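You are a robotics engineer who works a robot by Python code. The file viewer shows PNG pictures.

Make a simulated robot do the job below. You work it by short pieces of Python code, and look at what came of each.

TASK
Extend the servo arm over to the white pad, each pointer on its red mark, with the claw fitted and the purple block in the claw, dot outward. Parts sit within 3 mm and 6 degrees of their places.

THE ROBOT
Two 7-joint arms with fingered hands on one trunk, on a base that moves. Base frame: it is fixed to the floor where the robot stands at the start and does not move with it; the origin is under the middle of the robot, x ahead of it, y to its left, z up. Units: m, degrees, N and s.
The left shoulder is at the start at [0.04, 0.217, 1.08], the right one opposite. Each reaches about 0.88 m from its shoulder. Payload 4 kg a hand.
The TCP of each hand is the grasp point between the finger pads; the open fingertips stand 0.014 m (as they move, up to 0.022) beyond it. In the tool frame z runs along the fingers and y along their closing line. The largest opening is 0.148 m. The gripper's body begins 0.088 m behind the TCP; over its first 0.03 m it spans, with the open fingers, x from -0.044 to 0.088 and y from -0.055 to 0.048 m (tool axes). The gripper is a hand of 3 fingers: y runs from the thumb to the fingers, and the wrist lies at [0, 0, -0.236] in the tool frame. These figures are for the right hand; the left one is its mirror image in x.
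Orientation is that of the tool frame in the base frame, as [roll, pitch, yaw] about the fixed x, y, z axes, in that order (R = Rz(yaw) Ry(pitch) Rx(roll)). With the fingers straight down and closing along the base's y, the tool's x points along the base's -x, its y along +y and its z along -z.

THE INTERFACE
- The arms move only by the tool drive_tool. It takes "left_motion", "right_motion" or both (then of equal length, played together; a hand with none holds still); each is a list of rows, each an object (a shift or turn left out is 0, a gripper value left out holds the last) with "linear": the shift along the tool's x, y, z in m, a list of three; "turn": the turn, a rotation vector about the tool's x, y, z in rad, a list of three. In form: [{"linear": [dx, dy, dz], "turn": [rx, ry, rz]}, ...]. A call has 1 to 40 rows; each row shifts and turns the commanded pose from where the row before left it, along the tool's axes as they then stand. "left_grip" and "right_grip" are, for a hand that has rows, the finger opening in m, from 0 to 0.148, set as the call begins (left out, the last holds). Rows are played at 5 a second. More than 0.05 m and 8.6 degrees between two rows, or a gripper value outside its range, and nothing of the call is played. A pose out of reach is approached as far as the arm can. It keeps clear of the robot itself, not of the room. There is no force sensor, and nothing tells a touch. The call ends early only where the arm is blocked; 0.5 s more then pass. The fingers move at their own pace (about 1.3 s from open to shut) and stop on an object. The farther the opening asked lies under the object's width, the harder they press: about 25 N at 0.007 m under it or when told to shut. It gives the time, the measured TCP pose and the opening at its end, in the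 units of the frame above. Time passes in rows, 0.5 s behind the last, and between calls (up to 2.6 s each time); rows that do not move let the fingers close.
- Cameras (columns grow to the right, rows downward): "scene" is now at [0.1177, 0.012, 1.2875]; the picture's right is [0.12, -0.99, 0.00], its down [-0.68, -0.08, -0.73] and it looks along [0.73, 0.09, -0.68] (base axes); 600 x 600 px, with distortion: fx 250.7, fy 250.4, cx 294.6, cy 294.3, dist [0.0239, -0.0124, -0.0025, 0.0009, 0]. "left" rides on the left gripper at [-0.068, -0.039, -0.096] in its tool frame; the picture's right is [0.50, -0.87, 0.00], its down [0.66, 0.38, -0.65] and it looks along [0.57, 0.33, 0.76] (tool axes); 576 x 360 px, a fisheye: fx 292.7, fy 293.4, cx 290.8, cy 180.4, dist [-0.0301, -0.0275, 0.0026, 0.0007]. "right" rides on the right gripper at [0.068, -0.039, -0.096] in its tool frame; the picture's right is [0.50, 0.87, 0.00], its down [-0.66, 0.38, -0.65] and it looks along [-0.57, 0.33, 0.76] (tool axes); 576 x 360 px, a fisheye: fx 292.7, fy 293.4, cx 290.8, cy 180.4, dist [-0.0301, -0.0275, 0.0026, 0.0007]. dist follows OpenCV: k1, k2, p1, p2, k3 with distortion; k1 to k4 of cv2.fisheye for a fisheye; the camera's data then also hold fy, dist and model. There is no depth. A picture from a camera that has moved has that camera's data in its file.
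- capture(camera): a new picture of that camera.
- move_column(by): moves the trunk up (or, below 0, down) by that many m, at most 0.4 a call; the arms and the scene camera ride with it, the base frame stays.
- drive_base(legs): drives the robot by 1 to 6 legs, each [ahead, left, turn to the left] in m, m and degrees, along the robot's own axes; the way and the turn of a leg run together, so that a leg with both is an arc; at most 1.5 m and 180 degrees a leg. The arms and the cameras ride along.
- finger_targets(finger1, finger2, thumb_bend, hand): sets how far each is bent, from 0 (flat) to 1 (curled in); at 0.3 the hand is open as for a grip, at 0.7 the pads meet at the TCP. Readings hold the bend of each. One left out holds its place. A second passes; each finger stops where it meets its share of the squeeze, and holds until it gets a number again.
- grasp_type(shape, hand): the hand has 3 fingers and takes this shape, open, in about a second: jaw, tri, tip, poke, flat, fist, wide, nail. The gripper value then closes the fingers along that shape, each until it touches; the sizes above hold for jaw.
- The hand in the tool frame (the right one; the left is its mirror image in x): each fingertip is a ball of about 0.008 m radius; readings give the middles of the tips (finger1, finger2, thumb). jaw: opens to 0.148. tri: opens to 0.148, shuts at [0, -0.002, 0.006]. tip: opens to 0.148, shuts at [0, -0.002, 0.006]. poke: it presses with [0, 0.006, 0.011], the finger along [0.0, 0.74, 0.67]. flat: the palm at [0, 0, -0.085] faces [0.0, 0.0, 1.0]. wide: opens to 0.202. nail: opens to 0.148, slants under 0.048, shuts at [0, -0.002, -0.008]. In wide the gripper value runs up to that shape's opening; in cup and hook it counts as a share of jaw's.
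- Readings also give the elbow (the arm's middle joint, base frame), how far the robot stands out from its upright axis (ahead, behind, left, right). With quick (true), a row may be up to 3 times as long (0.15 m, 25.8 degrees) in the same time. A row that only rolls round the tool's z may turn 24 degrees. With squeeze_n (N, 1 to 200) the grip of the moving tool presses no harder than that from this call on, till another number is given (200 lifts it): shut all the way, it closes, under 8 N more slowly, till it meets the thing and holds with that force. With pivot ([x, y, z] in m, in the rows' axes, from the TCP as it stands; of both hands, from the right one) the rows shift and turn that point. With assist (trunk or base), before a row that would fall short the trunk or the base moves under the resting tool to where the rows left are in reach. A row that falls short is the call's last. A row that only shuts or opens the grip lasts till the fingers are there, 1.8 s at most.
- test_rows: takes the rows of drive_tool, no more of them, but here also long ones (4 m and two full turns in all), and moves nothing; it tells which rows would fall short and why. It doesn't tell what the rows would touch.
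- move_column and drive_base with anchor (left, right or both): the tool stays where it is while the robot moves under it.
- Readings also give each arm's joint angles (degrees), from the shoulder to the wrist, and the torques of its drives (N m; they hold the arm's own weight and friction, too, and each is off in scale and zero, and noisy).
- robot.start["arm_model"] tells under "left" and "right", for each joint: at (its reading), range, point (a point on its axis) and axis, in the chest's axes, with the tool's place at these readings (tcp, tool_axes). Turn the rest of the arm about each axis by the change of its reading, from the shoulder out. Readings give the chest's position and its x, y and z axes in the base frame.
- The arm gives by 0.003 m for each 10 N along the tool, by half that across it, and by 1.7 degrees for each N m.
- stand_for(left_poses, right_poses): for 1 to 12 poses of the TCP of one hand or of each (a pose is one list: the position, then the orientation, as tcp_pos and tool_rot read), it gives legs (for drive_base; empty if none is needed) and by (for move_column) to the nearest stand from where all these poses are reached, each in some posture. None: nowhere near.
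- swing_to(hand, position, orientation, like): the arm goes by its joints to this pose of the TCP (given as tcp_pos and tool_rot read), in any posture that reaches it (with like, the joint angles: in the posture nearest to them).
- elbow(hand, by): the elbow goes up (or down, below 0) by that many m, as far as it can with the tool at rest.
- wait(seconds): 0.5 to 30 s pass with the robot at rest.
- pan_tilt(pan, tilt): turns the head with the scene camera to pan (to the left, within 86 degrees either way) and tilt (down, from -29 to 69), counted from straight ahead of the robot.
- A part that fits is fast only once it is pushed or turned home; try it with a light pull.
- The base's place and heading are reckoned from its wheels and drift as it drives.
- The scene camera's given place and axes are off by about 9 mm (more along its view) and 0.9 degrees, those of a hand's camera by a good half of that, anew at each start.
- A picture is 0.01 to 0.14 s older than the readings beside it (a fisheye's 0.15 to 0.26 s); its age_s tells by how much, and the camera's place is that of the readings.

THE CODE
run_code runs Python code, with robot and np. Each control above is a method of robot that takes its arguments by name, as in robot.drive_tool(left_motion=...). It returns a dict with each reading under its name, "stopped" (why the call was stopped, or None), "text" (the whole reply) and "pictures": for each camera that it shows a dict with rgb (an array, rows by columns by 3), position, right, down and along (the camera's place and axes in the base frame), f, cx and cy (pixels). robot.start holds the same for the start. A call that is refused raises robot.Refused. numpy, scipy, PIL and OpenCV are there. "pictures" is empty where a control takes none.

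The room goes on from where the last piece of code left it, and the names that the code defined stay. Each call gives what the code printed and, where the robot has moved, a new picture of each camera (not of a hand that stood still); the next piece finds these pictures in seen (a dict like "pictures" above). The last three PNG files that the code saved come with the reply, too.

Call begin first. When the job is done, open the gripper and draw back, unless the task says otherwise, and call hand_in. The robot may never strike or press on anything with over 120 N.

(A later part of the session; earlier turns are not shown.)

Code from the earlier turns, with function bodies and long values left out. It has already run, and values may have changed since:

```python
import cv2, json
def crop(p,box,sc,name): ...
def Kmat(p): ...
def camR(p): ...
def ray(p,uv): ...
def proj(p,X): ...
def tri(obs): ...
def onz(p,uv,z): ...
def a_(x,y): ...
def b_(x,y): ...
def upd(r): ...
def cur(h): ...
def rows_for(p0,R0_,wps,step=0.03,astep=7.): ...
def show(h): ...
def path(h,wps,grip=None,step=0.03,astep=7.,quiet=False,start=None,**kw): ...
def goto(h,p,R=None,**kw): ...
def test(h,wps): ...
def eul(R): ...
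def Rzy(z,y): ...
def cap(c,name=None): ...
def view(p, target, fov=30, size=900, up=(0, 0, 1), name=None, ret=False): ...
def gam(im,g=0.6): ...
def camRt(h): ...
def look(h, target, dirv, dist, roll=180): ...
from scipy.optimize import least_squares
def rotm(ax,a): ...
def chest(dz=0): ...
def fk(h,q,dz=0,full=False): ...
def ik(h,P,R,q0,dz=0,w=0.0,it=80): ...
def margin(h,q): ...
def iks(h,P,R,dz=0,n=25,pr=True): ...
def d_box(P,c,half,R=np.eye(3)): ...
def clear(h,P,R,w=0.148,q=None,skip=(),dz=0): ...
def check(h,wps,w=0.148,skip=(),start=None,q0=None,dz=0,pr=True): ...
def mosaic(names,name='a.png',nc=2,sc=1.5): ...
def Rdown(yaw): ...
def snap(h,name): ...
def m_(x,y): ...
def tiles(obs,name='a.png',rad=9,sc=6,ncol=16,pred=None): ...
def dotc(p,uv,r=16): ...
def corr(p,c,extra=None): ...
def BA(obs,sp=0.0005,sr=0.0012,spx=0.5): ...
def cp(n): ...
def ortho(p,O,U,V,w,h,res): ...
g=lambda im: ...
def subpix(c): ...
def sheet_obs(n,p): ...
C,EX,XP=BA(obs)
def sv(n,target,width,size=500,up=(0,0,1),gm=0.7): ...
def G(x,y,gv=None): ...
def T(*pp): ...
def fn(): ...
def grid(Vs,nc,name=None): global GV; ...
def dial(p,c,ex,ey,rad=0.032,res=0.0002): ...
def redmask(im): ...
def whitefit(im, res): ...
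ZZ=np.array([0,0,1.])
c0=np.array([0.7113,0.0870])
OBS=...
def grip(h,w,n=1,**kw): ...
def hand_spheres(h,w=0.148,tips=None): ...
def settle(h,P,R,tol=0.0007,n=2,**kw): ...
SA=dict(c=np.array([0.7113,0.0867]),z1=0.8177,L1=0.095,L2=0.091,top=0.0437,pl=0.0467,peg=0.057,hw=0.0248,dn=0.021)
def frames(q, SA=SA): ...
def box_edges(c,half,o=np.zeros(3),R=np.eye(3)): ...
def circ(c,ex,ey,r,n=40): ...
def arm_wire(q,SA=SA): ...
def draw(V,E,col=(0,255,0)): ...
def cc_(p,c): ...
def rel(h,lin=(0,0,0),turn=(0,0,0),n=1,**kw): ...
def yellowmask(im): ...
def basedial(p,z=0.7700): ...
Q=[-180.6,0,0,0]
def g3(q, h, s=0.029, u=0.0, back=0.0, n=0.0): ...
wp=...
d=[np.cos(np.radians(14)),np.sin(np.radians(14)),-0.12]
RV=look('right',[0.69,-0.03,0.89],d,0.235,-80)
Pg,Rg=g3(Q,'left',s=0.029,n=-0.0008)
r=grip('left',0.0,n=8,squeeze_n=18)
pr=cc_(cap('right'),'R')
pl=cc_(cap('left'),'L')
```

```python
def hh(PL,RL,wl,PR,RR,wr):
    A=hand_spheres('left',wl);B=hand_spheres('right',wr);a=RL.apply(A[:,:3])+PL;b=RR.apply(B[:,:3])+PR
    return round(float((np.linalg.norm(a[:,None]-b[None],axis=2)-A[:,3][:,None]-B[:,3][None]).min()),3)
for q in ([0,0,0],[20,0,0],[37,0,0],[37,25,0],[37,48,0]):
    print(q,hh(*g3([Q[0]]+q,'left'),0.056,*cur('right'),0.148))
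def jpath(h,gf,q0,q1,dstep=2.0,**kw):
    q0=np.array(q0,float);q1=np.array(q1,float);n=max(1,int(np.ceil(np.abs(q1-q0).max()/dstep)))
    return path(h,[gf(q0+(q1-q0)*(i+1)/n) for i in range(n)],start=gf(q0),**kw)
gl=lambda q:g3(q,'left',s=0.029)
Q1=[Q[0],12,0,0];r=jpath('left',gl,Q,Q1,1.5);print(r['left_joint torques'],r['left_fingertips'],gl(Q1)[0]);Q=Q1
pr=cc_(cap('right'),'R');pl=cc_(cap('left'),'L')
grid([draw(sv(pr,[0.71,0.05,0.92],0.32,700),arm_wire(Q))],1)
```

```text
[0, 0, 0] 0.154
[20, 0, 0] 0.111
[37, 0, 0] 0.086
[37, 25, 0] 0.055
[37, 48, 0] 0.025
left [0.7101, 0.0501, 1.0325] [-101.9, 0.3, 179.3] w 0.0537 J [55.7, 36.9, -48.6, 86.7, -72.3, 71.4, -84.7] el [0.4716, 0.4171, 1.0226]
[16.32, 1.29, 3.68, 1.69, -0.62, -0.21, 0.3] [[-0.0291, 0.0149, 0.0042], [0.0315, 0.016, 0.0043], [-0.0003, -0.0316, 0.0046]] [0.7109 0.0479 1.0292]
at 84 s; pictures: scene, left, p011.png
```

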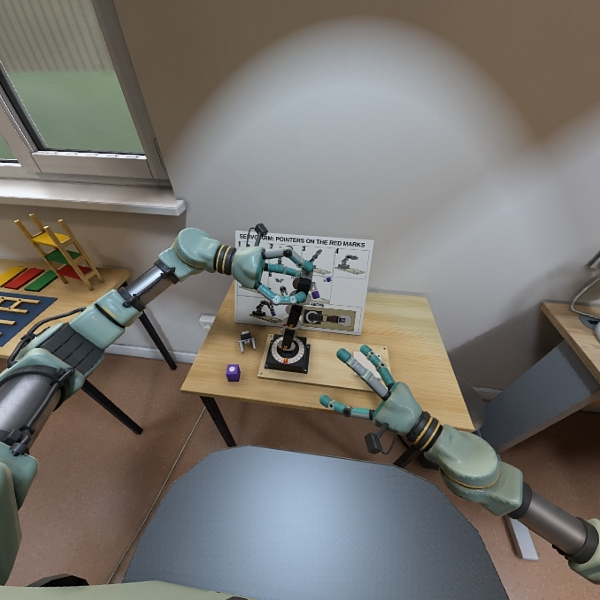

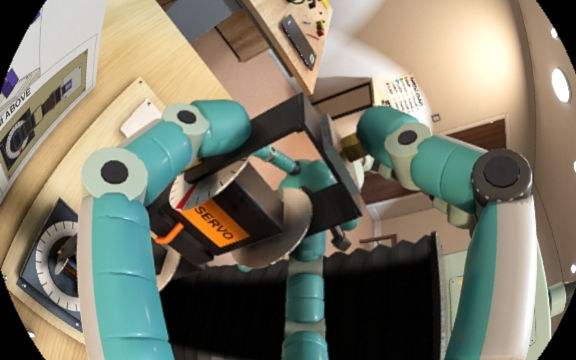

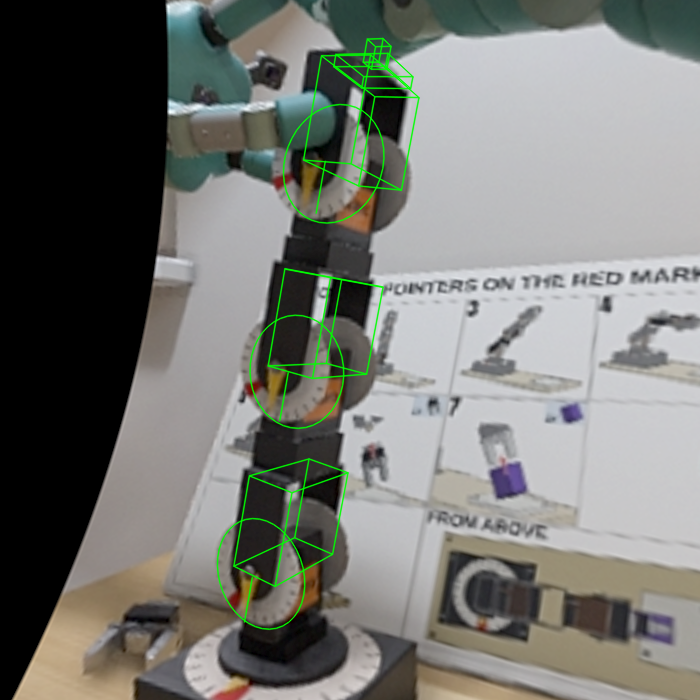

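```python
Q1=[Q[0],37,0,0];r=jpath('left',gl,Q,Q1,1.5);print(r['left_joint torques'],r['left_fingertips'],gl(Q1)[0]);Q=Q1
pr=cc_(cap('right'),'R')
def side(p,Q,n=0.0235,u0=-0.04,u1=0.26,z0=0.76,z1=1.04,res=0.00033):
    o,R=frames(Q)[0];O=np.r_[SA['c'],z1]+R[:,0]*n+R[:,1]*u0
    im,_=ortho(p,O,R[:,1],-ZZ,u1-u0,z1-z0,res);return im,lambda x,y:(u0+x*res,z1-y*res)
grid([draw(sv(pr,[0.71,0.01,0.90],0.32,800),arm_wire(Q))],1)
```

```text
left [0.7098, -0.0385, 0.9952] [-126.9, 0.3, 179.5] w 0.0535 J [71.6, 27.7, -67.0, 89.5, -95.1, 69.9, -58.5] el [0.533, 0.3622, 1.0837]
[18.2, 0.82, 4.48, 0.33, -0.66, 0.16, 0.22] [[-0.0291, 0.0149, 0.0042], [0.0315, 0.016, 0.0043], [-0.0003, -0.0316, 0.0046]] [ 0.71   -0.0379  0.993 ]
at 88 s; pictures: scene, left, p012.png
```

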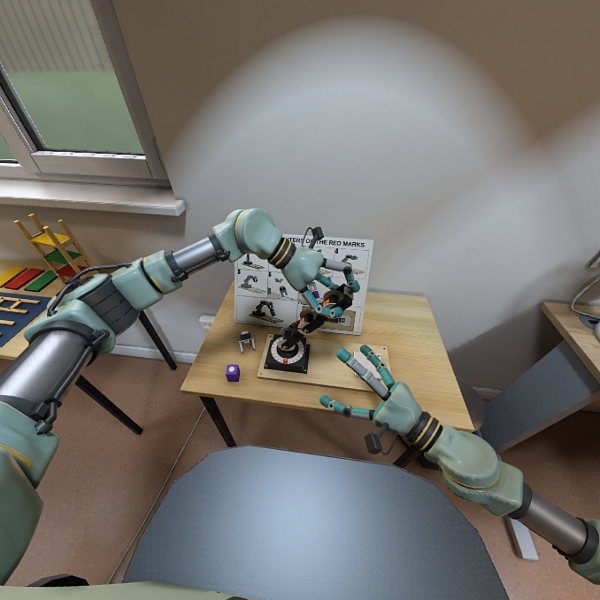

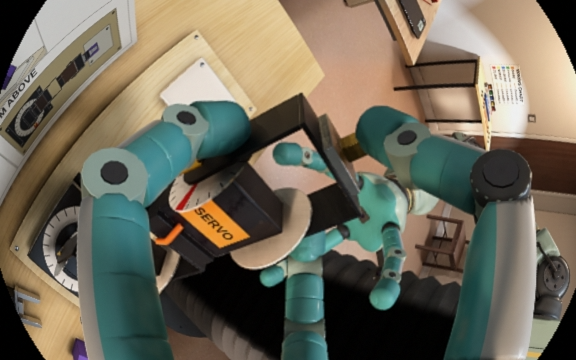

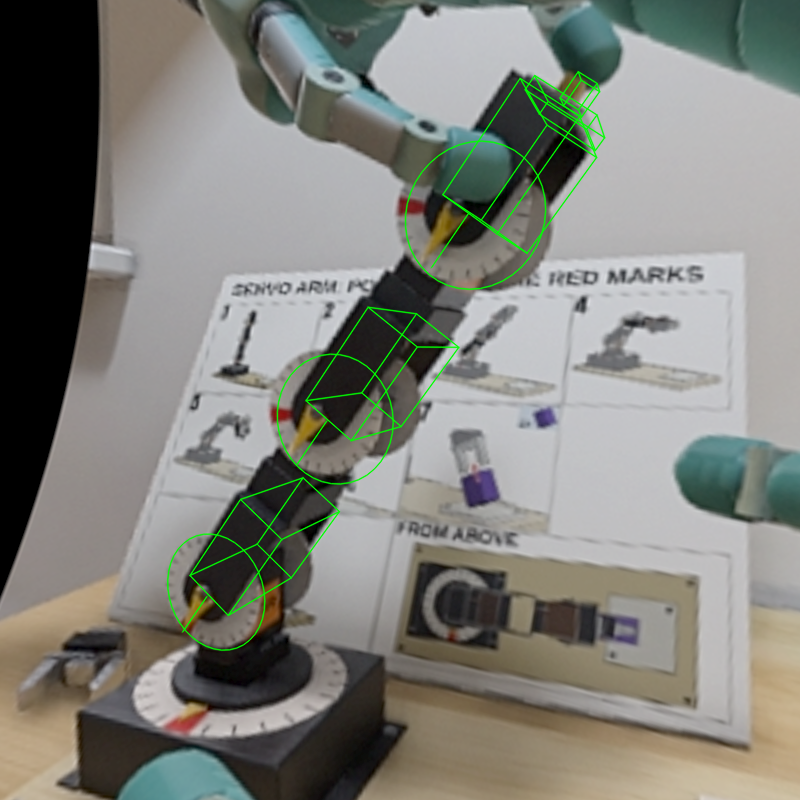

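```python
RV=(RV[0]+np.array([-0.018,-0.02,0]),RV[1]);check('right',[RV]);r=goto('right',*RV)
Q1=[Q[0],37,20,0];r=jpath('left',gl,Q,Q1,2);print(r['left_joint torques'],r['left_fingertips'],gl(Q1)[0]);Q=Q1
pr=cc_(cap('right'),'R')
grid([draw(sv(pr,[0.71,0.01,0.89],0.32,800),arm_wire(Q))],1)
```

```text
0 [ 0.565 -0.077  0.903] clear ('table', 0.12) ikerr 0.0000 q [  2.  48. -42. 126. -31.  -1. 109.] m 18
right [0.5639, -0.0767, 0.905] [88.3, -41.6, 143.8] w 0.147 J [1.0, 47.9, -41.1, 127.0, -46.5, -0.4, 122.9] el [0.2392, -0.4728, 0.9166]
left [0.7104, -0.0696, 0.9655] [-146.9, 0.3, 179.5] w 0.0531 J [82.6, 17.8, -80.0, 84.3, -106.0, 78.9, -49.7] el [0.5667, 0.2996, 1.1355]
[18.31, 2.69, 4.58, -0.49, -0.91, 0.48, 0.26] [[-0.0291, 0.0149, 0.0042], [0.0315, 0.016, 0.0043], [-0.0003, -0.0316, 0.0046]] [ 0.7097 -0.0678  0.964 ]
at 92 s; pictures: scene, right, left, p013.png
```

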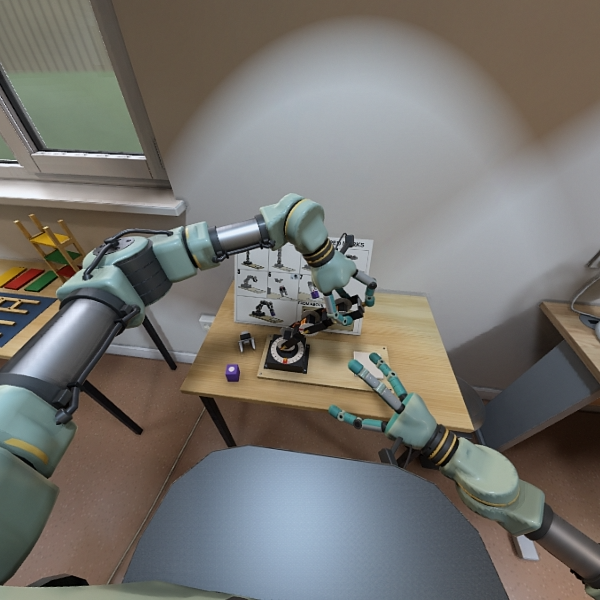

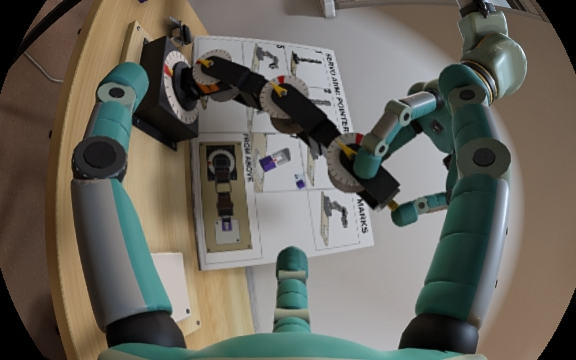

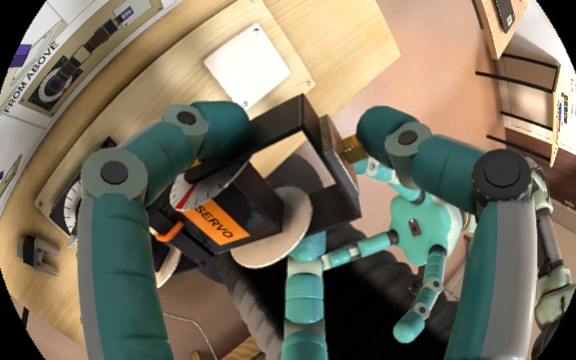

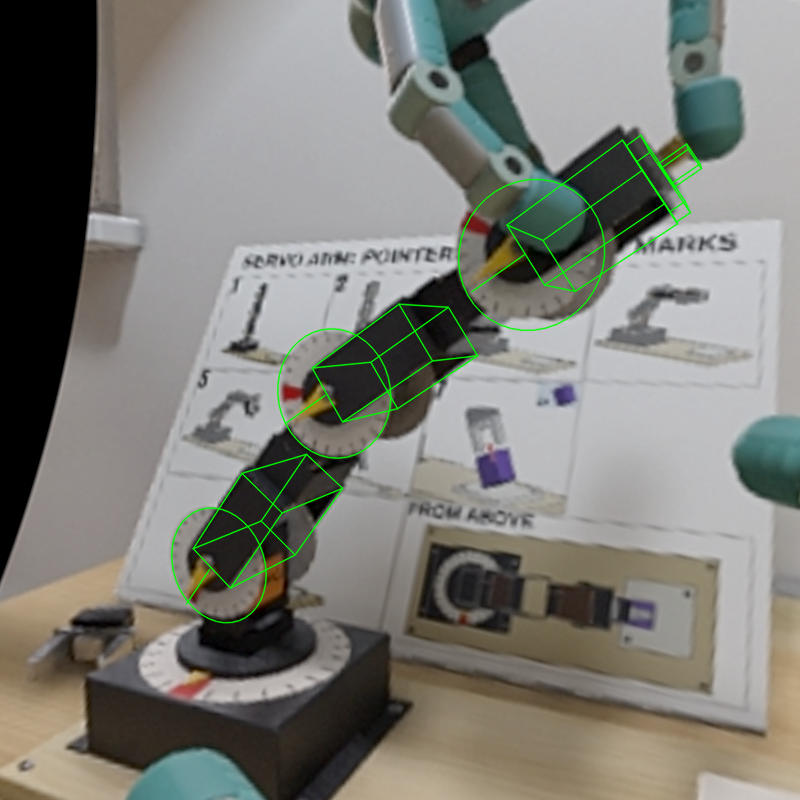

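```python
Q1=[Q[0],37,48,0];r=jpath('left',gl,Q,Q1,2);print(r['left_joint torques'],r['left_fingertips'],gl(Q1)[0]);Q=Q1
pr=cc_(cap('right','R12'),'R')
grid([draw(sv(pr,[0.71,0.0,0.87],0.30,900),arm_wire(Q))],1)
```

```text
left [0.71, -0.0931, 0.9117] [-174.6, 0.1, 179.6] w 0.0534 J [90.8, -1.5, -97.6, 66.8, -112.2, 93.4, -50.7] el [0.5742, 0.1761, 1.1768]
[20.88, 3.16, 2.42, -1.86, -1.07, 1.06, 0.21] [[-0.0291, 0.0149, 0.0042], [0.0315, 0.016, 0.0043], [-0.0003, -0.0316, 0.0046]] [ 0.7095 -0.0895  0.91  ]
at 95 s; pictures: scene, left, p014.png
```

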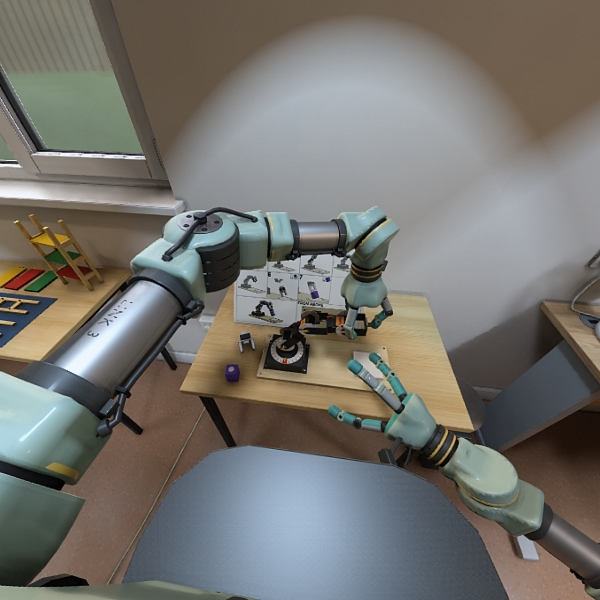

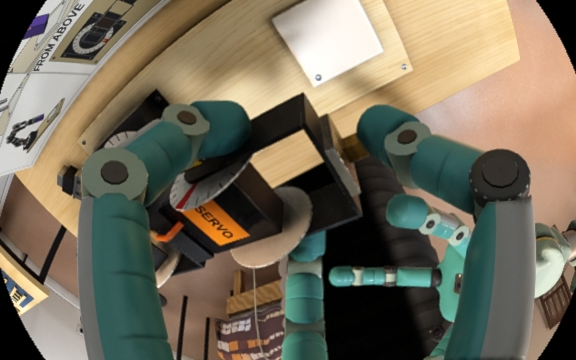

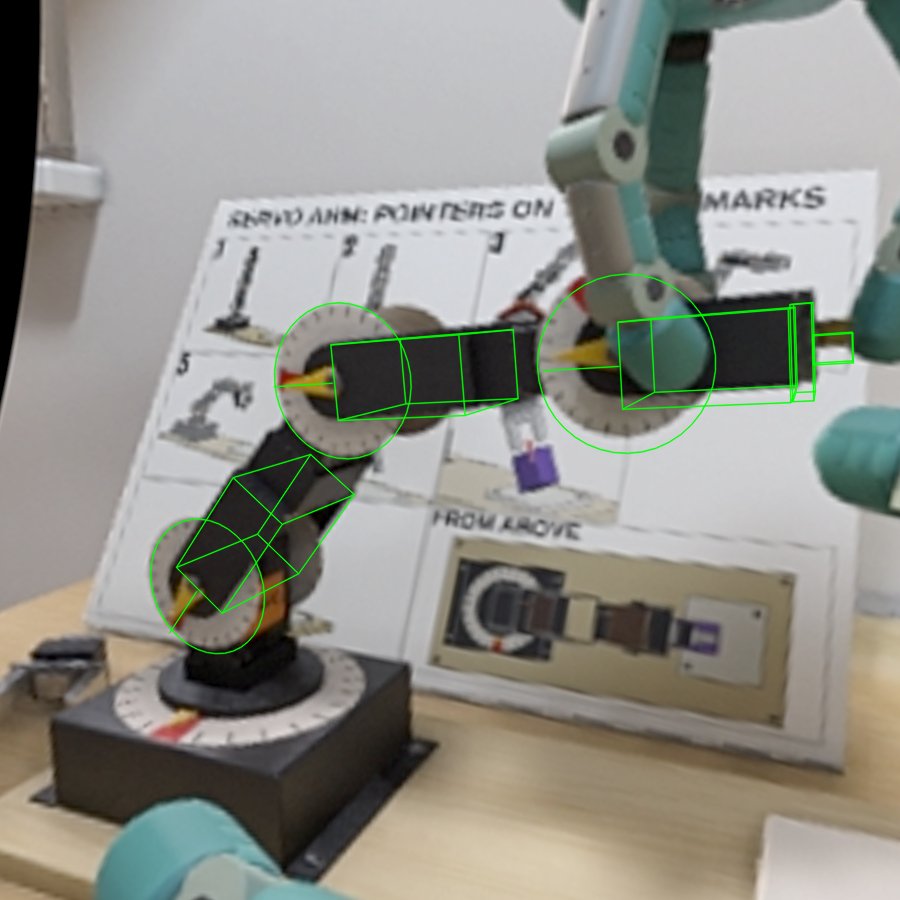

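```python
print(hh(*cur('left'),0.09,*cur('right'),0.148))
r=grip('left',0.088,n=6);show('left')
r=rel('left',lin=(0,0,-0.08),n=4)
LP=([0.66,0.27,1.02],Rdown(90))
wp=[([0.70,0.08,1.06],Rdown(30)),LP]
check('left',wp,w=0.09,skip=('sarm',));r=path('left',wp)
pr=cc_(snap('right','R13'),'R')
im,f=side(pr,Q,n=0.021,z0=0.77,z1=0.95,u1=0.22,res=0.00018);grid([gam(im,0.7)],1)
```

```text
0.046
left w 0.0882 [0.46, 0.46, 0.46] [[-0.0452, 0.0255, 0.006], [0.0453, 0.0264, 0.0064], [-0.0007, -0.0521, 0.0055]]
left [0.7102, -0.0876, 0.9101] [-174.9, 0.1, 179.4] w 0.0882 J [90.8, -1.1, -97.9, 67.3, -112.4, 93.5, -50.9] el [0.5751, 0.1816, 1.1797]
left [0.7092, -0.0787, 0.9901] [-174.9, 0.1, 179.5] w 0.0882 J [99.3, 0.4, -96.1, 68.8, -108.1, 99.8, -53.8] el [0.5694, 0.1888, 1.2346]
0 [0.7  0.08 1.06] clear ('sheet', 0.18) ikerr 0.0000 q [ 112.   20. -104.   84. -102.  104.  -32.] m 43
1 [0.66 0.27 1.02] clear ('sheet', 0.223) ikerr 0.0000 q [ 109.   48. -104.  101. -111.  106.   17.] m 43
left [0.6602, 0.2697, 1.0202] [-179.9, 0.1, -89.8] w 0.0882 J [104.0, 48.9, -95.7, 102.0, -117.6, 113.4, 15.6] el [0.4652, 0.4722, 1.2385]
at 104 s; pictures: scene, left, p015.png
```

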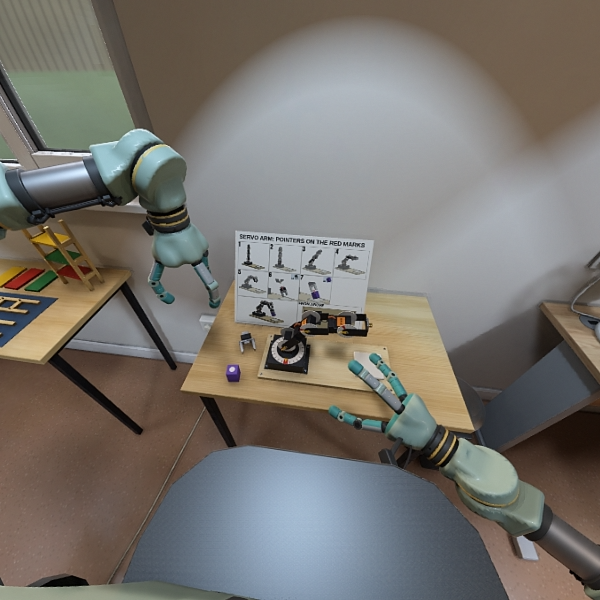

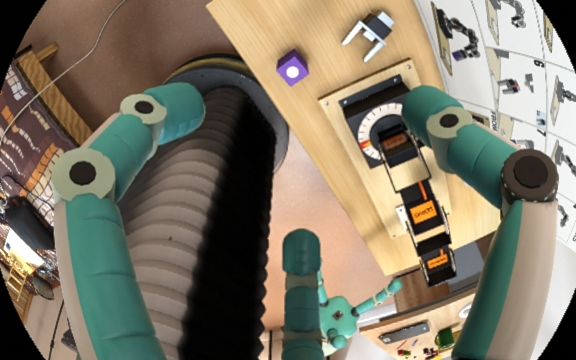

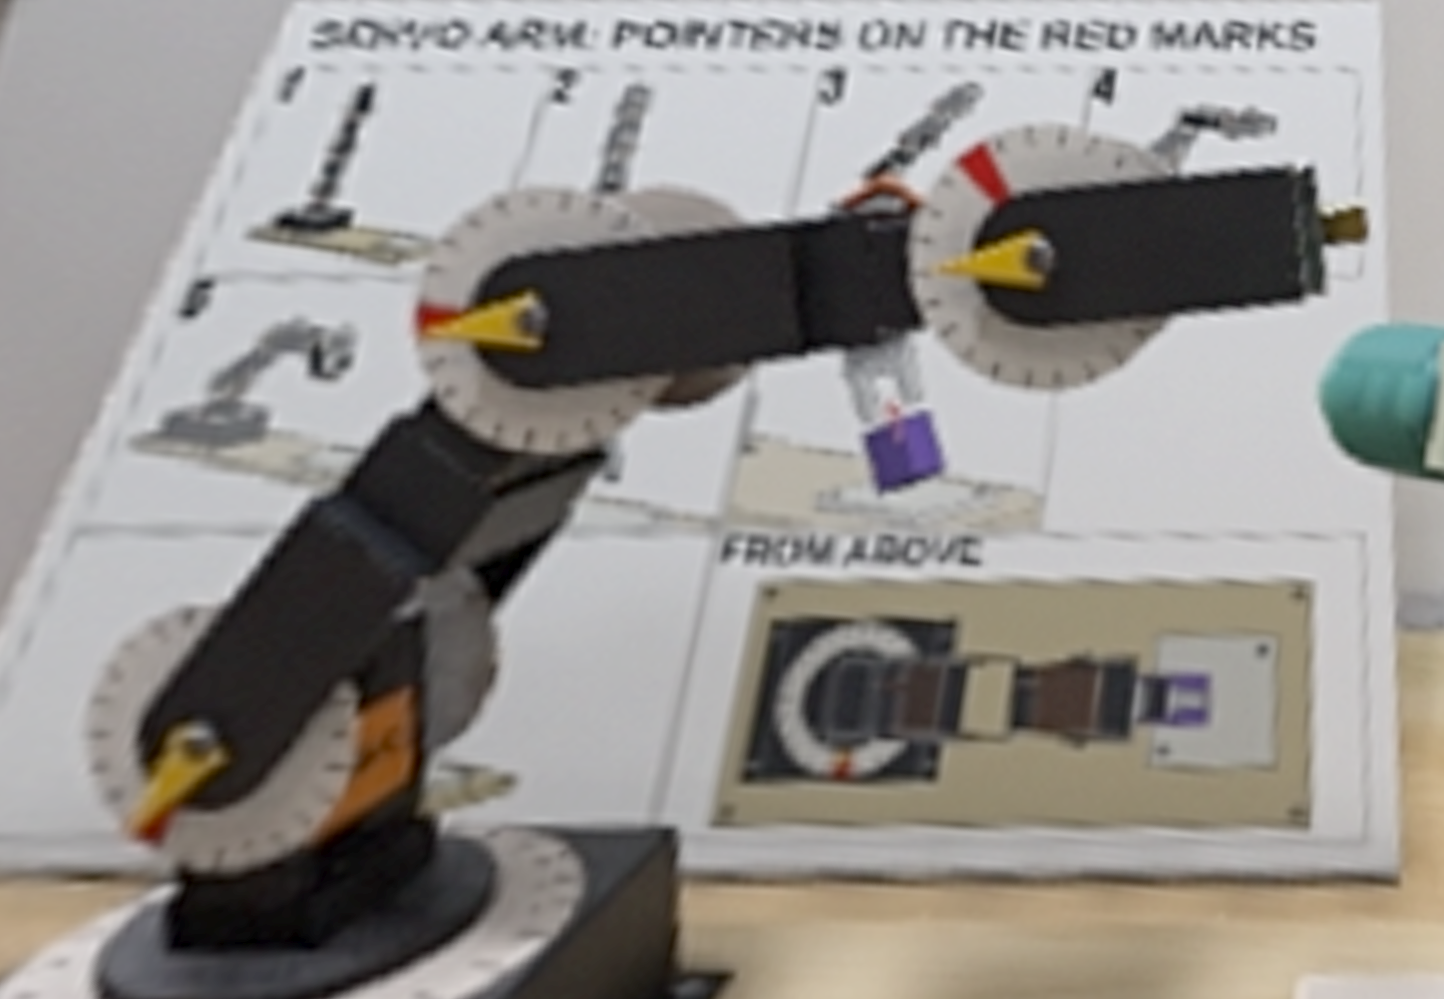

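```python
from scipy.ndimage import map_coordinates,gaussian_filter1d
def samp(p,P):
    uv=proj(p,P.reshape(-1,3));im=p['rgb'].astype(float)
    return np.stack([map_coordinates(im[...,c],[uv[:,1],uv[:,0]],order=3,mode='nearest') for c in range(3)],-1).reshape(P.shape[:-1]+(3,))
def polar(p,c,ex,ey,rs,an):
    a=np.radians(an);P=np.array(c)+rs[:,None,None]*(np.cos(a)[None,:,None]*ex+np.sin(a)[None,:,None]*ey);return samp(p,P)
def tickfit(p,c,ex,ey,mask,rr=(0.0205,0.0235)):
    # find centre that makes the 15-degree ticks most regular; angles from ex toward ey
    an=np.arange(-180,180,1.0);m=mask(an);rs=np.linspace(*rr,4);best=None
    def sc(d):
        I=polar(p,c+d[0]*ex+d[1]*ey,ex,ey,rs,an).mean((0,2));I=np.log(I+5);I=I-gaussian_filter1d(I,7,mode='wrap');I=np.clip(I,-.25,.25)
        return (-I*m*np.exp(1j*np.radians(an)*24)).sum()
    cand=[(abs(sc((a,b))),a,b) for a in np.arange(-2,2.1,0.5)*1e-3 for b in np.arange(-2,2.1,0.5)*1e-3];_,a,b=max(cand)
    from scipy.optimize import minimize
    r=minimize(lambda d:-abs(sc(d*1e-3)),[a*1e3,b*1e3],method='Nelder-Mead',options=dict(xatol=0.02,fatol=1e-3));d=r.x*1e-3
    cc=c+d[0]*ex+d[1]*ey;ph=np.degrees(np.angle(sc(d)))/24
    an2=np.arange(-180,180,0.25);I=polar(p,cc,ex,ey,np.linspace(0.017,0.023,7),an2).mean(0);red=np.clip((I[:,0]-I[:,1])/(I[:,0]+10)-0.25,0,None)*(I[:,1]<1.5*I[:,2]+10)
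    k=red.argmax();w=np.abs((an2-an2[k]+180)%360-180)<16;ra=(an2[w]*red[w]).sum()/red[w].sum()
    return d*1e3,round(ph,2),round(ra,2),round(ra-ph,2),round(-r.fun,1)
a0=np.radians(-125.0);nn=np.array([np.cos(a0),np.sin(a0),0]);uu=np.array([-nn[1],nn[0],0])
for nme,z,vs,ra in [('sh',0.8177,['R3','R4','R7'],37),('el',0.9127,['R3','R4','R7'],48),('wr',1.0037,['R3','R9'],60)]:
    for n in vs:
        print(nme,n,tickfit(cp(n),np.r_[SA['c'],z]+nn*0.021,-ZZ,-uu,lambda a:(np.abs(a)<130)&(np.abs(a)>12)&(np.abs(a-ra)>14)))
o,R=frames([Q[0],38.3,44.3,0])[3];R2=frames([Q[0],38.3,44.3,0])[2][1]
print(tickfit(cp('R13'),o+R[:,0]*0.021,-R2[:,2],-R2[:,1],lambda a:(np.abs(a)<130)&(np.abs(a)>12)&(np.abs(a-60)>14)))
```

```text
sh R3 (array([0.0013, 0.3617]), np.float64(0.47), np.float64(38.03), np.float64(37.56), np.float64(12.6))
sh R4 (array([0.6428, 0.4492]), np.float64(0.52), np.float64(38.24), np.float64(37.71), np.float64(10.2))
sh R7 (array([0.5709, 0.432 ]), np.float64(0.48), np.float64(38.56), np.float64(38.08), np.float64(11.5))
el R3 (array([0.0027, 0.3375]), np.float64(0.03), np.float64(50.47), np.float64(50.44), np.float64(11.2))
el R4 (array([0.5018, 0.2942]), np.float64(0.12), np.float64(50.55), np.float64(50.43), np.float64(12.3))
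el R7 (array([0.475 , 0.0005]), np.float64(0.34), np.float64(50.95), np.float64(50.61), np.float64(11.8))
wr R3 (array([0.7688, 0.5172]), np.float64(-0.01), np.float64(61.7), np.float64(61.71), np.float64(10.3))
wr R9 (array([ 1.175, -0.001]), np.float64(0.21), np.float64(61.8), np.float64(61.59), np.float64(9.8))
(array([1.2916, 0.0001]), np.float64(0.31), np.float64(62.04), np.float64(61.73), np.float64(11.0))
at 104 s; pictures: none, as the robot has not moved
```

```python
SA.update(z1=0.8173,L1=0.095,L2=0.090);QT=[-180.6,37.8,50.5,61.7];Q=[-180.6,38.3,44.3,2.2]
def arm_obs(Q,claw=False):
    Fs=frames(Q)
    OBS['sarm']=(np.r_[SA['c'],0.80],np.array([0.027,0.026,0.043]),np.eye(3))
    for i,L in ((1,0.12),(2,0.115),(3,0.06 if not claw else 0.13)):
        o,R=Fs[i];lo=-0.025 if i<3 else -0.012;OBS['l%d'%i]=(o+R[:,2]*(L+lo)/2,np.array([0.027,0.02 if i<3 else (0.013 if not claw else 0.024),(L-lo)/2]),R)
arm_obs(Q)
gr=lambda q:g3(q,'right',s=0.029)
wpr=[([0.58,-0.13,1.0],Rzy([0.3,0.6,-0.7],[0,1,0.5])),g3(Q,'right',back=0.07),gr(Q),gr([Q[0],37.8,50.5,30]),gr(QT)]
check('right',wpr,w=0.09,skip=('l3',))
for az in (-10,-25):
  for roll in (120,90,60,30):
    d=[np.cos(np.radians(az)),np.sin(np.radians(az)),-0.12]
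    P,R=look('left',[0.69,0.03,0.87],d,0.23,roll);print(az,roll,R.as_matrix()[:,2].round(2),end=' ');check('left',[(P,R)])
```

```text
0 [ 0.58 -0.13  1.  ] clear ('l2', 0.062) ikerr 0.0000 q [ 102.   63. -107.  137.   90.  -45.    3.] m 7
1 [ 0.71  -0.083  0.982] clear ('l2', 0.045) ikerr 0.0000 q [  98.   18.  -97.   83.  133. -111.   12.] m 31
2 [ 0.709 -0.09   0.912] clear ('l2', 0.01) ikerr 0.0000 q [  89.   19.  -95.   84.  123. -109.   11.] m 41
3 [ 0.709 -0.09   0.887] clear ('l2', 0.01) ikerr 0.0000 q [ 68.  34. -70.  89. 116. -89. -14.] m 48
4 [ 0.71  -0.081  0.873] clear ('l2', 0.01) ikerr 0.0000 q [ 44.  32. -40.  80. 127. -85. -42.] m 37
-10 120 [ 0.63 -0.67 -0.41] 0 [0.586 0.048 0.883] clear ('l2', 0.035) ikerr 0.0110 q [  -3.    8.   -9.  137. -163.   85.  141.] m 1
-10 90 [ 0.65 -0.76 -0.09] 0 [0.586 0.048 0.883] clear ('l1', 0.032) ikerr 0.0000 q [ 12.  46. -53. 126. -17. -16.  95.] m 18
-10 60 [ 0.7  -0.68  0.22] 0 [0.586 0.048 0.883] clear ('l1', 0.029) ikerr 0.4865 q [  81.  -22. -146.  123. -163.  160.   49.] m 1
-10 30 [ 0.77 -0.46  0.45] 0 [0.586 0.048 0.883] clear ('l1', 0.035) ikerr 0.4532 q [  79.  -22. -146.  107. -163.  163.   63.] m 1
-25 120 [ 0.43 -0.81 -0.41] 0 [0.595 0.075 0.883] clear ('l2', 0.034) ikerr 0.0000 q [   9.   37.  -23.  127. -131.   60.  150.] m 17
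-25 90 [ 0.43 -0.9  -0.09] 0 [0.595 0.075 0.883] clear ('l1', 0.025) ikerr 0.0000 q [ 24.  54. -60. 116. -22.  12.  96.] m 28
-25 60 [ 0.5  -0.84  0.22] 0 [0.595 0.075 0.883] clear ('sarm', 0.011) ikerr 0.0000 q [ 11.  44. -51. 105.   3.  32.  76.] m 39
-25 30 [ 0.62 -0.64  0.45] 0 [0.595 0.075 0.883] clear ('l1', 0.023) ikerr 0.5114 q [  77.  -22. -146.  110. -163.  163.   75.] m 1
at 104 s; pictures: none, as the robot has not moved
```

```python
w0=([0.57,-0.15,1.0],look('right',[0.71,0.087,0.92],[0.5,0.82,-0.25],0.3,-125)[1])
wpr=[w0,g3(Q,'right',back=0.09)]
check('right',wpr,w=0.1)
r=path('right',wpr,grip=0.10)
d=[np.cos(np.radians(-18)),np.sin(np.radians(-18)),-0.15]
LV=look('left',[0.69,0.03,0.87],d,0.24,95);check('left',[([0.60,0.2,0.97],Rzy([0.3,-0.6,-0.6],[-0.7,0,-0.3])),LV]);print(LV[1].as_matrix(),hh(*LV,0.148,*gr(Q),0.1))
```

```text
0 [ 0.57 -0.15  1.  ] clear ('l3', 0.052) ikerr 0.0000 q [ 78.  65. -84. 114. -64.  64. 108.] m 30
1 [ 0.71  -0.082  1.002] clear ('l2', 0.063) ikerr 0.0000 q [ 105.   17. -105.   82. -109.  105.  121.] m 40
right [0.7088, -0.0819, 0.9984] [-174.9, -0.3, 179.2] w 0.098 J [101.6, 18.1, -97.8, 84.1, -117.1, 111.8, 119.4] el [0.5631, -0.3026, 1.2472]
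0 [0.6  0.2  0.97] clear ('block', 0.138) ikerr 0.0000 q [ 69.  75. -76. 128. -99.  48.  27.] m 16
1 [0.581 0.065 0.887] clear ('l1', 0.038) ikerr 0.0000 q [ 26.  55. -66. 126. -14.  -9.  96.] m 18
[[ 0.6741  0.5184  0.5262]
 [ 0.5293  0.1578 -0.8336]
 [-0.5152  0.8404 -0.168 ]] 0.102
at 109 s; pictures: scene, right
```

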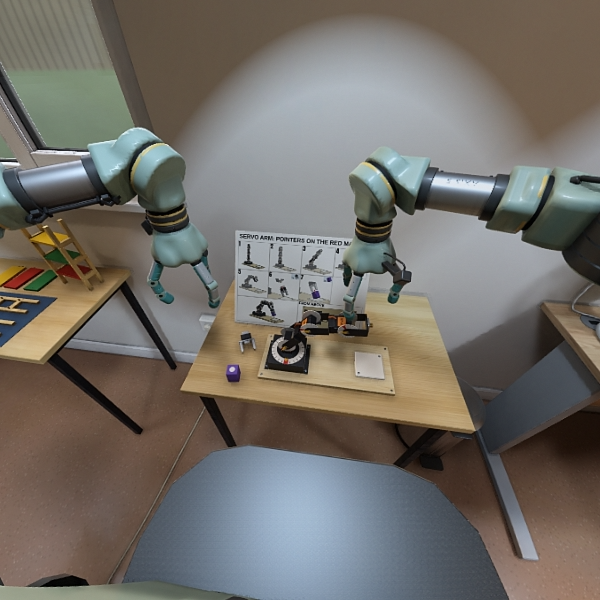

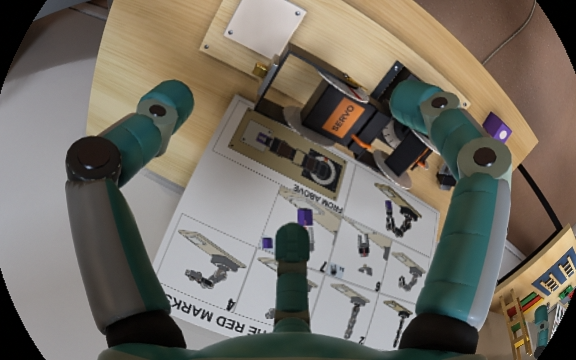

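```python
LV=(LV[0]+np.array([-0.005,0.005,0]),LV[1])
r=path('left',[([0.60,0.2,0.97],Rzy([0.3,-0.6,-0.6],[-0.7,0,-0.3])),LV],grip=0.148)
pl=cc_(snap('left','L8'),'L');pr=cc_(snap('right','R14'),'R')
grid([draw(sv(pl,[0.71,0.0,0.87],0.30,800),arm_wire(Q)),draw(sv(pr,[0.71,-0.06,0.905],0.16,800,up=(1,0,0)),arm_wire(Q))],2)
```

```text
left [0.5734, 0.0696, 0.8868] [101.7, 30.9, 38.2] w 0.1474 J [28.3, 57.5, -70.3, 128.0, -28.8, -11.8, 112.2] el [0.3256, 0.5089, 0.9877]
at 117 s; pictures: scene, left, p016.png
```

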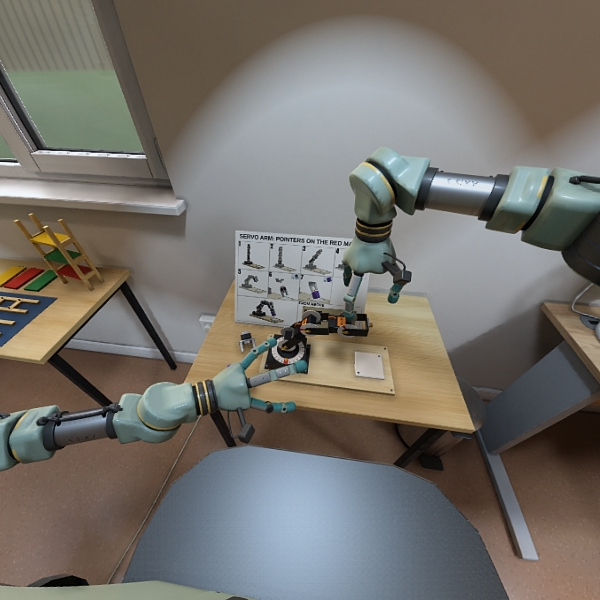

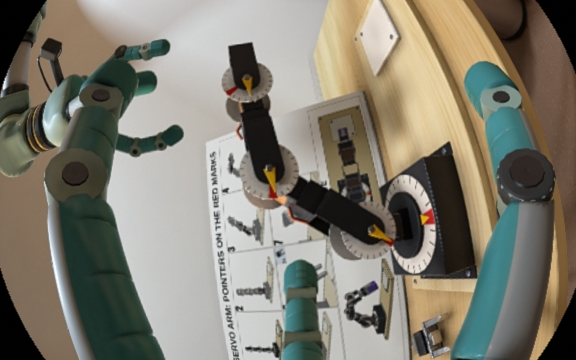

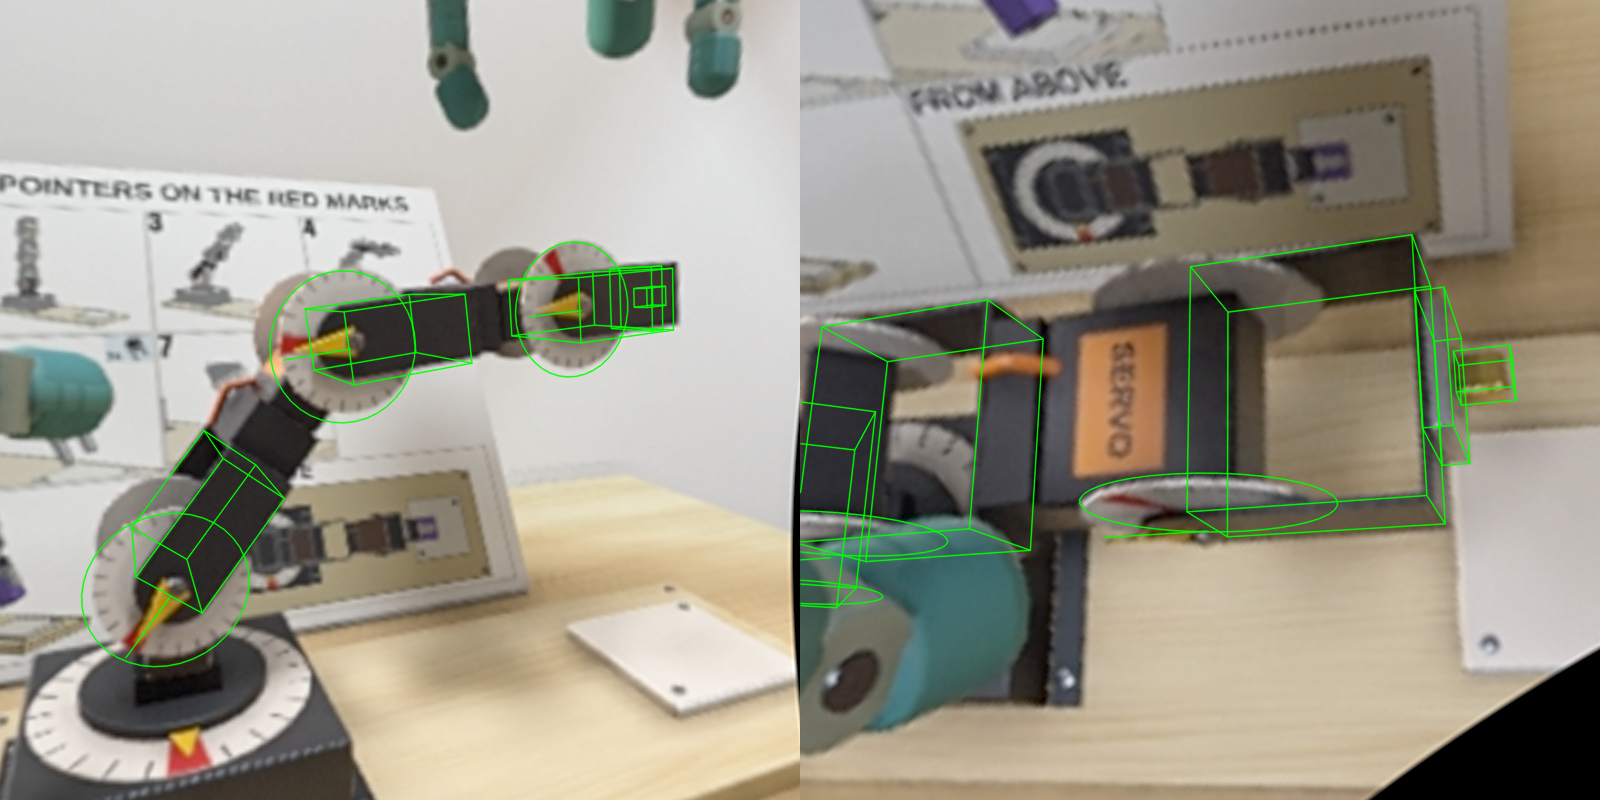

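```python
def refine(p,pr=True):
    # p: mount-corrected picture; register it on the sheet's patches with a prior on the reading
    o=sheet_obs('',p);ks=[k for k in o if k in XP]
    if len(ks)<3:
        if pr:print('refine: too few',len(ks))
        return p
    Xs=np.array([XP[k] for k in ks]);uv=np.array([o[k] for k in ks])
    f=lambda x:np.r_[((proj(corr(p,x),Xs)-uv)/0.25).ravel(),x/np.r_[[0.0008]*3,[0.002]*3]]
    sol=least_squares(f,np.zeros(6),x_scale=1e-3,loss='soft_l1',f_scale=2)
    if pr:print('refine',len(ks),(sol.x[:3]*1e3).round(1),np.degrees(sol.x[3:]).round(2),'rms %.2f'%np.sqrt(((proj(corr(p,sol.x),Xs)-uv)**2).mean()))
    return corr(p,sol.x)
def dials(p,Q,which=(0,1,2)):
    Fs=frames(Q);out=[]
    for i in which:
        o=Fs[i+1][0];Rp=Fs[i][1];qa=Q[1+i];ra=QT[1+i]
        res=tickfit(p,o+Rp[:,0]*0.021,-Rp[:,2],-Rp[:,1],lambda a:(np.abs((a-qa+180)%360-180)<128)&(np.abs(a-qa)>12)&(np.abs(a-ra)>12))
        d=res[0];cw=-Rp[:,2]*d[0]-Rp[:,1]*d[1]
        print(['sh','el','wr'][i],'centre off (u,z) mm',np.round([-cw[1],cw[2]],1),'parent angle %.1f'%(sum(Q[1:1+i])+res[1]),'score',res[4])
dials(refine(pl),Q)
Pg,Rg=gr(Q)
r=goto('right',Pg,Rg,step=0.015);settle('right',Pg,Rg,n=1)
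r=grip('right',0.0,n=8,squeeze_n=18);show('right');print(r['right_joint torques'])
pl=refine(cc_(cap('left'),'L'));dials(pl,Q)
grid([draw(sv(pl,[0.71,-0.02,0.88],0.26,700),arm_wire(Q))],1)
```

```text
refine 14 [ 1.4  0.8 -1.1] [0.02 0.22 0.02] rms 0.17
sh centre off (u,z) mm [ 0.8 -0.5] parent angle 0.1 score 13.9
el centre off (u,z) mm [0.8 0.1] parent angle 38.1 score 11.8
wr centre off (u,z) mm [ 0.9 -0.4] parent angle 82.9 score 7.9
right [0.7102, -0.0911, 0.9107] [-175.0, 0.0, 179.2] w 0.098 J [92.4, 19.4, -99.3, 85.1, -121.9, 104.1, 123.7] el [0.5652, -0.3079, 1.187]
right [0.71, -0.0897, 0.9124] [-174.3, -0.2, 179.7] w 0.098 J [92.7, 18.9, -99.7, 85.1, -121.9, 104.6, 123.5] el [0.5654, -0.3073, 1.1905]
right w 0.0529 [0.56, 0.57, 0.56] [[0.032, 0.0148, 0.0049], [-0.029, 0.0146, 0.0048], [0.0001, -0.0317, 0.0055]]
right [0.7112, -0.0927, 0.9116] [-174.2, -0.1, 179.5] w 0.0529 J [92.7, 19.0, -99.8, 85.0, -122.0, 104.6, 123.4] el [0.5655, -0.3104, 1.1879]
[18.58, -1.88, 5.88, 0.65, 0.33, -0.93, -0.04]
refine 13 [ 0.2  0.4 -1.8] [ 0.08  0.11 -0.05] rms 0.20
sh centre off (u,z) mm [ 0.7 -0.4] parent angle 0.1 score 13.9
el centre off (u,z) mm [ 0.4 -0.3] parent angle 38.2 score 11.6
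wr centre off (u,z) mm [ 0.4 -0.7] parent angle 83.2 score 9.2
at 123 s; pictures: scene, right, p017.png
```

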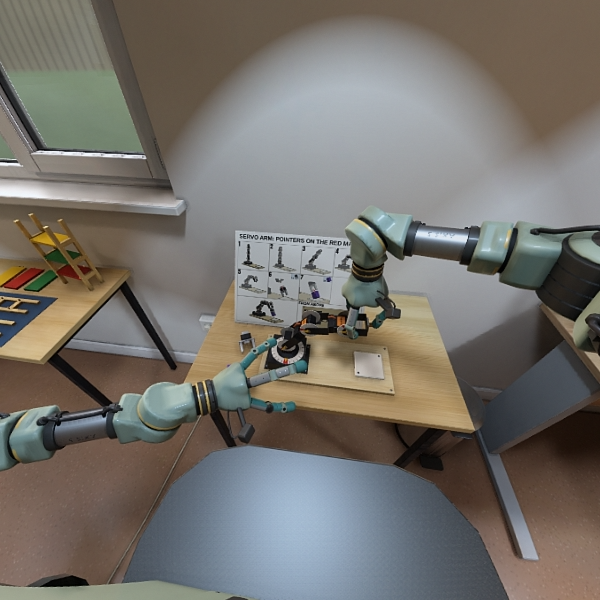

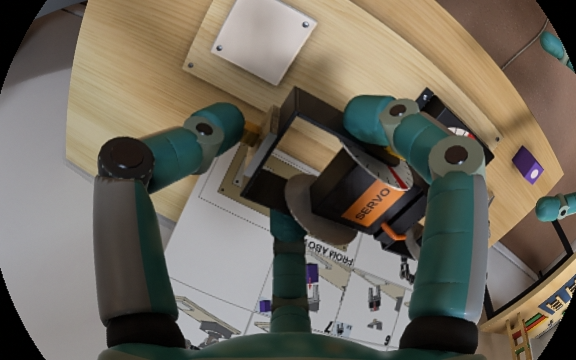

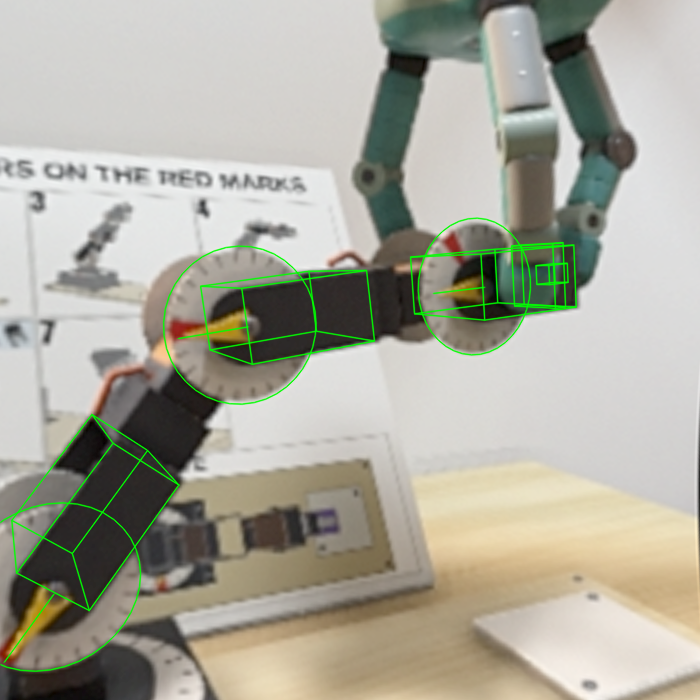

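```python
Q=[-180.6,38.1,45.0,1.7]
Q1=[Q[0],37.8,50.5,1.7];r=jpath('right',gr,Q,Q1,1.5);Q=Q1
Q1=[Q[0],37.8,50.5,30];r=jpath('right',gr,Q,Q1,2.5);Q=Q1;print(r['right_joint torques'],r['right_fingertips'],gr(Q)[0])
pl=refine(cc_(cap('left'),'L'));dials(pl,Q)
grid([draw(sv(pl,[0.71,-0.02,0.88],0.26,700),arm_wire(Q))],1)
```

```text
right [0.7096, -0.0949, 0.9038] [-179.2, 0.1, 179.3] w 0.0526 J [90.1, 22.3, -96.8, 86.9, -121.4, 100.8, 124.2] el [0.5604, -0.3285, 1.1736]
right [0.7093, -0.0949, 0.8867] [152.5, 0.0, 179.2] w 0.0533 J [74.7, 35.9, -79.7, 90.2, -109.1, 81.9, 117.4] el [0.5149, -0.4076, 1.1011]
[17.67, -2.27, 6.63, 3.77, 1.69, -1.32, 0.0] [[0.0322, 0.0167, 0.005], [-0.0285, 0.0156, 0.0052], [0.0001, -0.0317, 0.0055]] [ 0.7095 -0.0899  0.8866]
refine 13 [ 1.1  0.3 -0.5] [0.08 0.22 0.02] rms 0.15
sh centre off (u,z) mm [ 0.7 -0. ] parent angle 0.0 score 13.1
el centre off (u,z) mm [ 1.1 -0.1] parent angle 37.7 score 11.8
wr centre off (u,z) mm [0.4 1.2] parent angle 87.3 score 10.6
at 127 s; pictures: scene, right, p018.png
```

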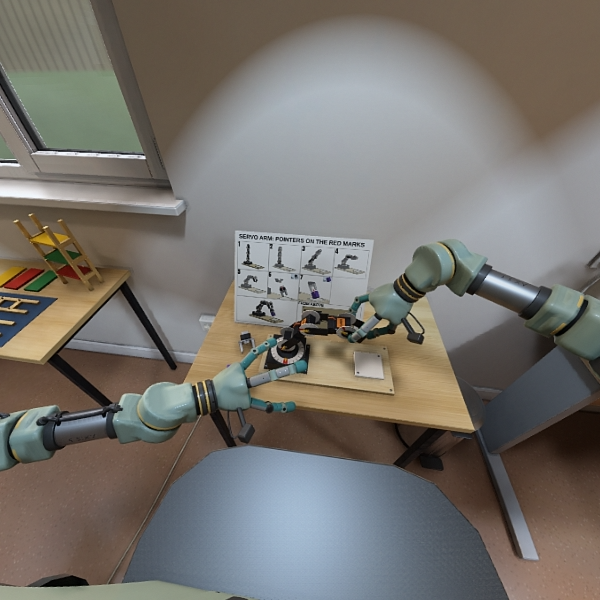

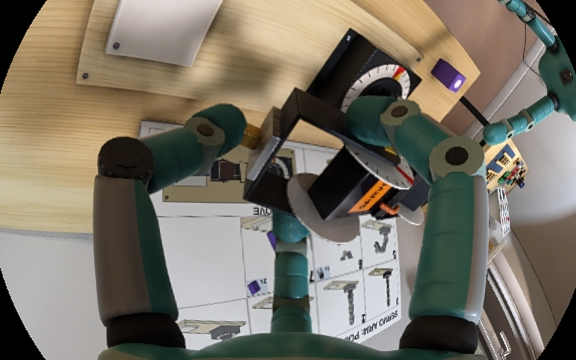

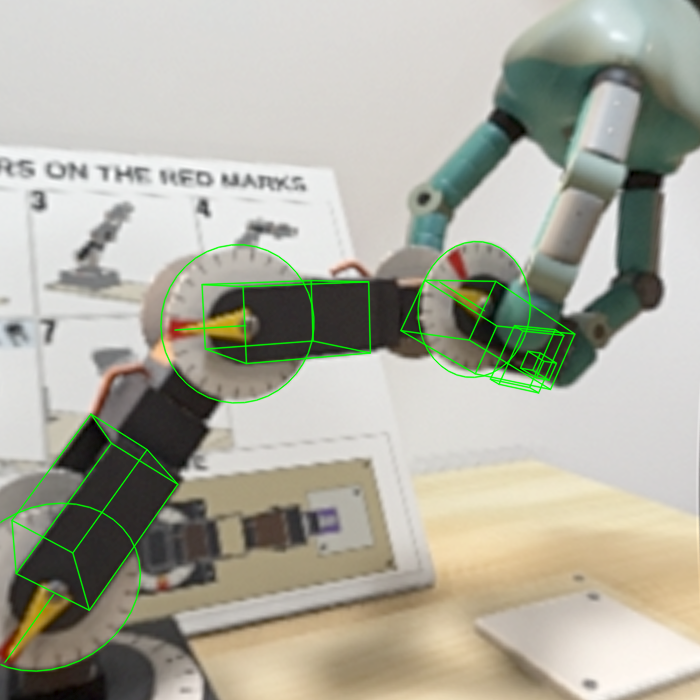

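```python
Q1=list(QT);r=jpath('right',gr,Q,Q1,2.5);Q=Q1;print(r['right_joint torques'],r['right_fingertips'],gr(Q)[0])
pl=refine(cc_(cap('left'),'L'));dials(pl,Q)
def dialview(p,Q,i,n=0.021,rad=0.034,res=0.00016):
    Fs=frames(Q);o=Fs[i+1][0];R=Fs[0][1];im=gam(dial(p,o+R[:,0]*n,R[:,1],-ZZ,rad,res),0.75);return im
def pointer(p,Q,i,n=0.0258):
    # direction of the yellow pointer: angle of its link from the vertical
    res=0.0001;im=dialview(p,Q,i,n,0.03,res);f=(im/255.)**(1/0.75)*255
    m=yellowmask(f).astype(np.uint8);k,l,st,_=cv2.connectedComponentsWithStats(m)
    if k<2:return None
    yy,xx=np.nonzero(l==1+st[1:,4].argmax());P=np.stack([xx-300.,300.-yy],1)*res;a=np.radians(sum(Q[1:2+i]));d=-np.array([np.sin(a),np.cos(a)]);t=np.array([d[1],-d[0]])
    s_=P@d;w=P@t;k=(s_>0.005)&(s_<0.018);bins=np.round(s_[k]/0.0005);mids=[(b*0.0005,w[k][bins==b].mean()) for b in np.unique(bins)];mids=np.array(mids);co=np.polyfit(mids[:,0],mids[:,1],1)
    return round(float(np.degrees(a+np.arctan(co[0]))),1),round(float(co[1]*1e3),1)
print([pointer(pl,Q,i) for i in range(3)])
grid([draw(sv(pl,[0.71,-0.02,0.88],0.26,700),arm_wire(Q)),cv2.resize(dialview(pl,Q,2,rad=0.06),(700,700))],2)
```

```text
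right [0.7103, -0.0854, 0.8727] [120.7, 0.0, 179.6] w 0.0528 J [54.1, 38.9, -61.5, 81.0, -82.8, 69.9, 90.3] el [0.4647, -0.4284, 1.0124]
[17.57, 1.65, 6.51, 5.07, 2.54, -0.12, -0.01] [[0.0306, 0.0169, 0.0064], [-0.0285, 0.0156, 0.0052], [0.0001, -0.0317, 0.0055]] [ 0.7095 -0.0812  0.8729]
refine 14 [ 0.9  0.3 -0.7] [0.09 0.24 0.04] rms 0.15
sh centre off (u,z) mm [ 0.6 -0. ] parent angle 0.0 score 13.8
el centre off (u,z) mm [0.3 0.4] parent angle 37.3 score 11.7
wr centre off (u,z) mm [-0.1  2. ] parent angle 87.2 score 9.3
[(31.2, 0.7), (85.8, 0.9), (142.8, 1.4)]
at 130 s; pictures: scene, right, p019.png
```

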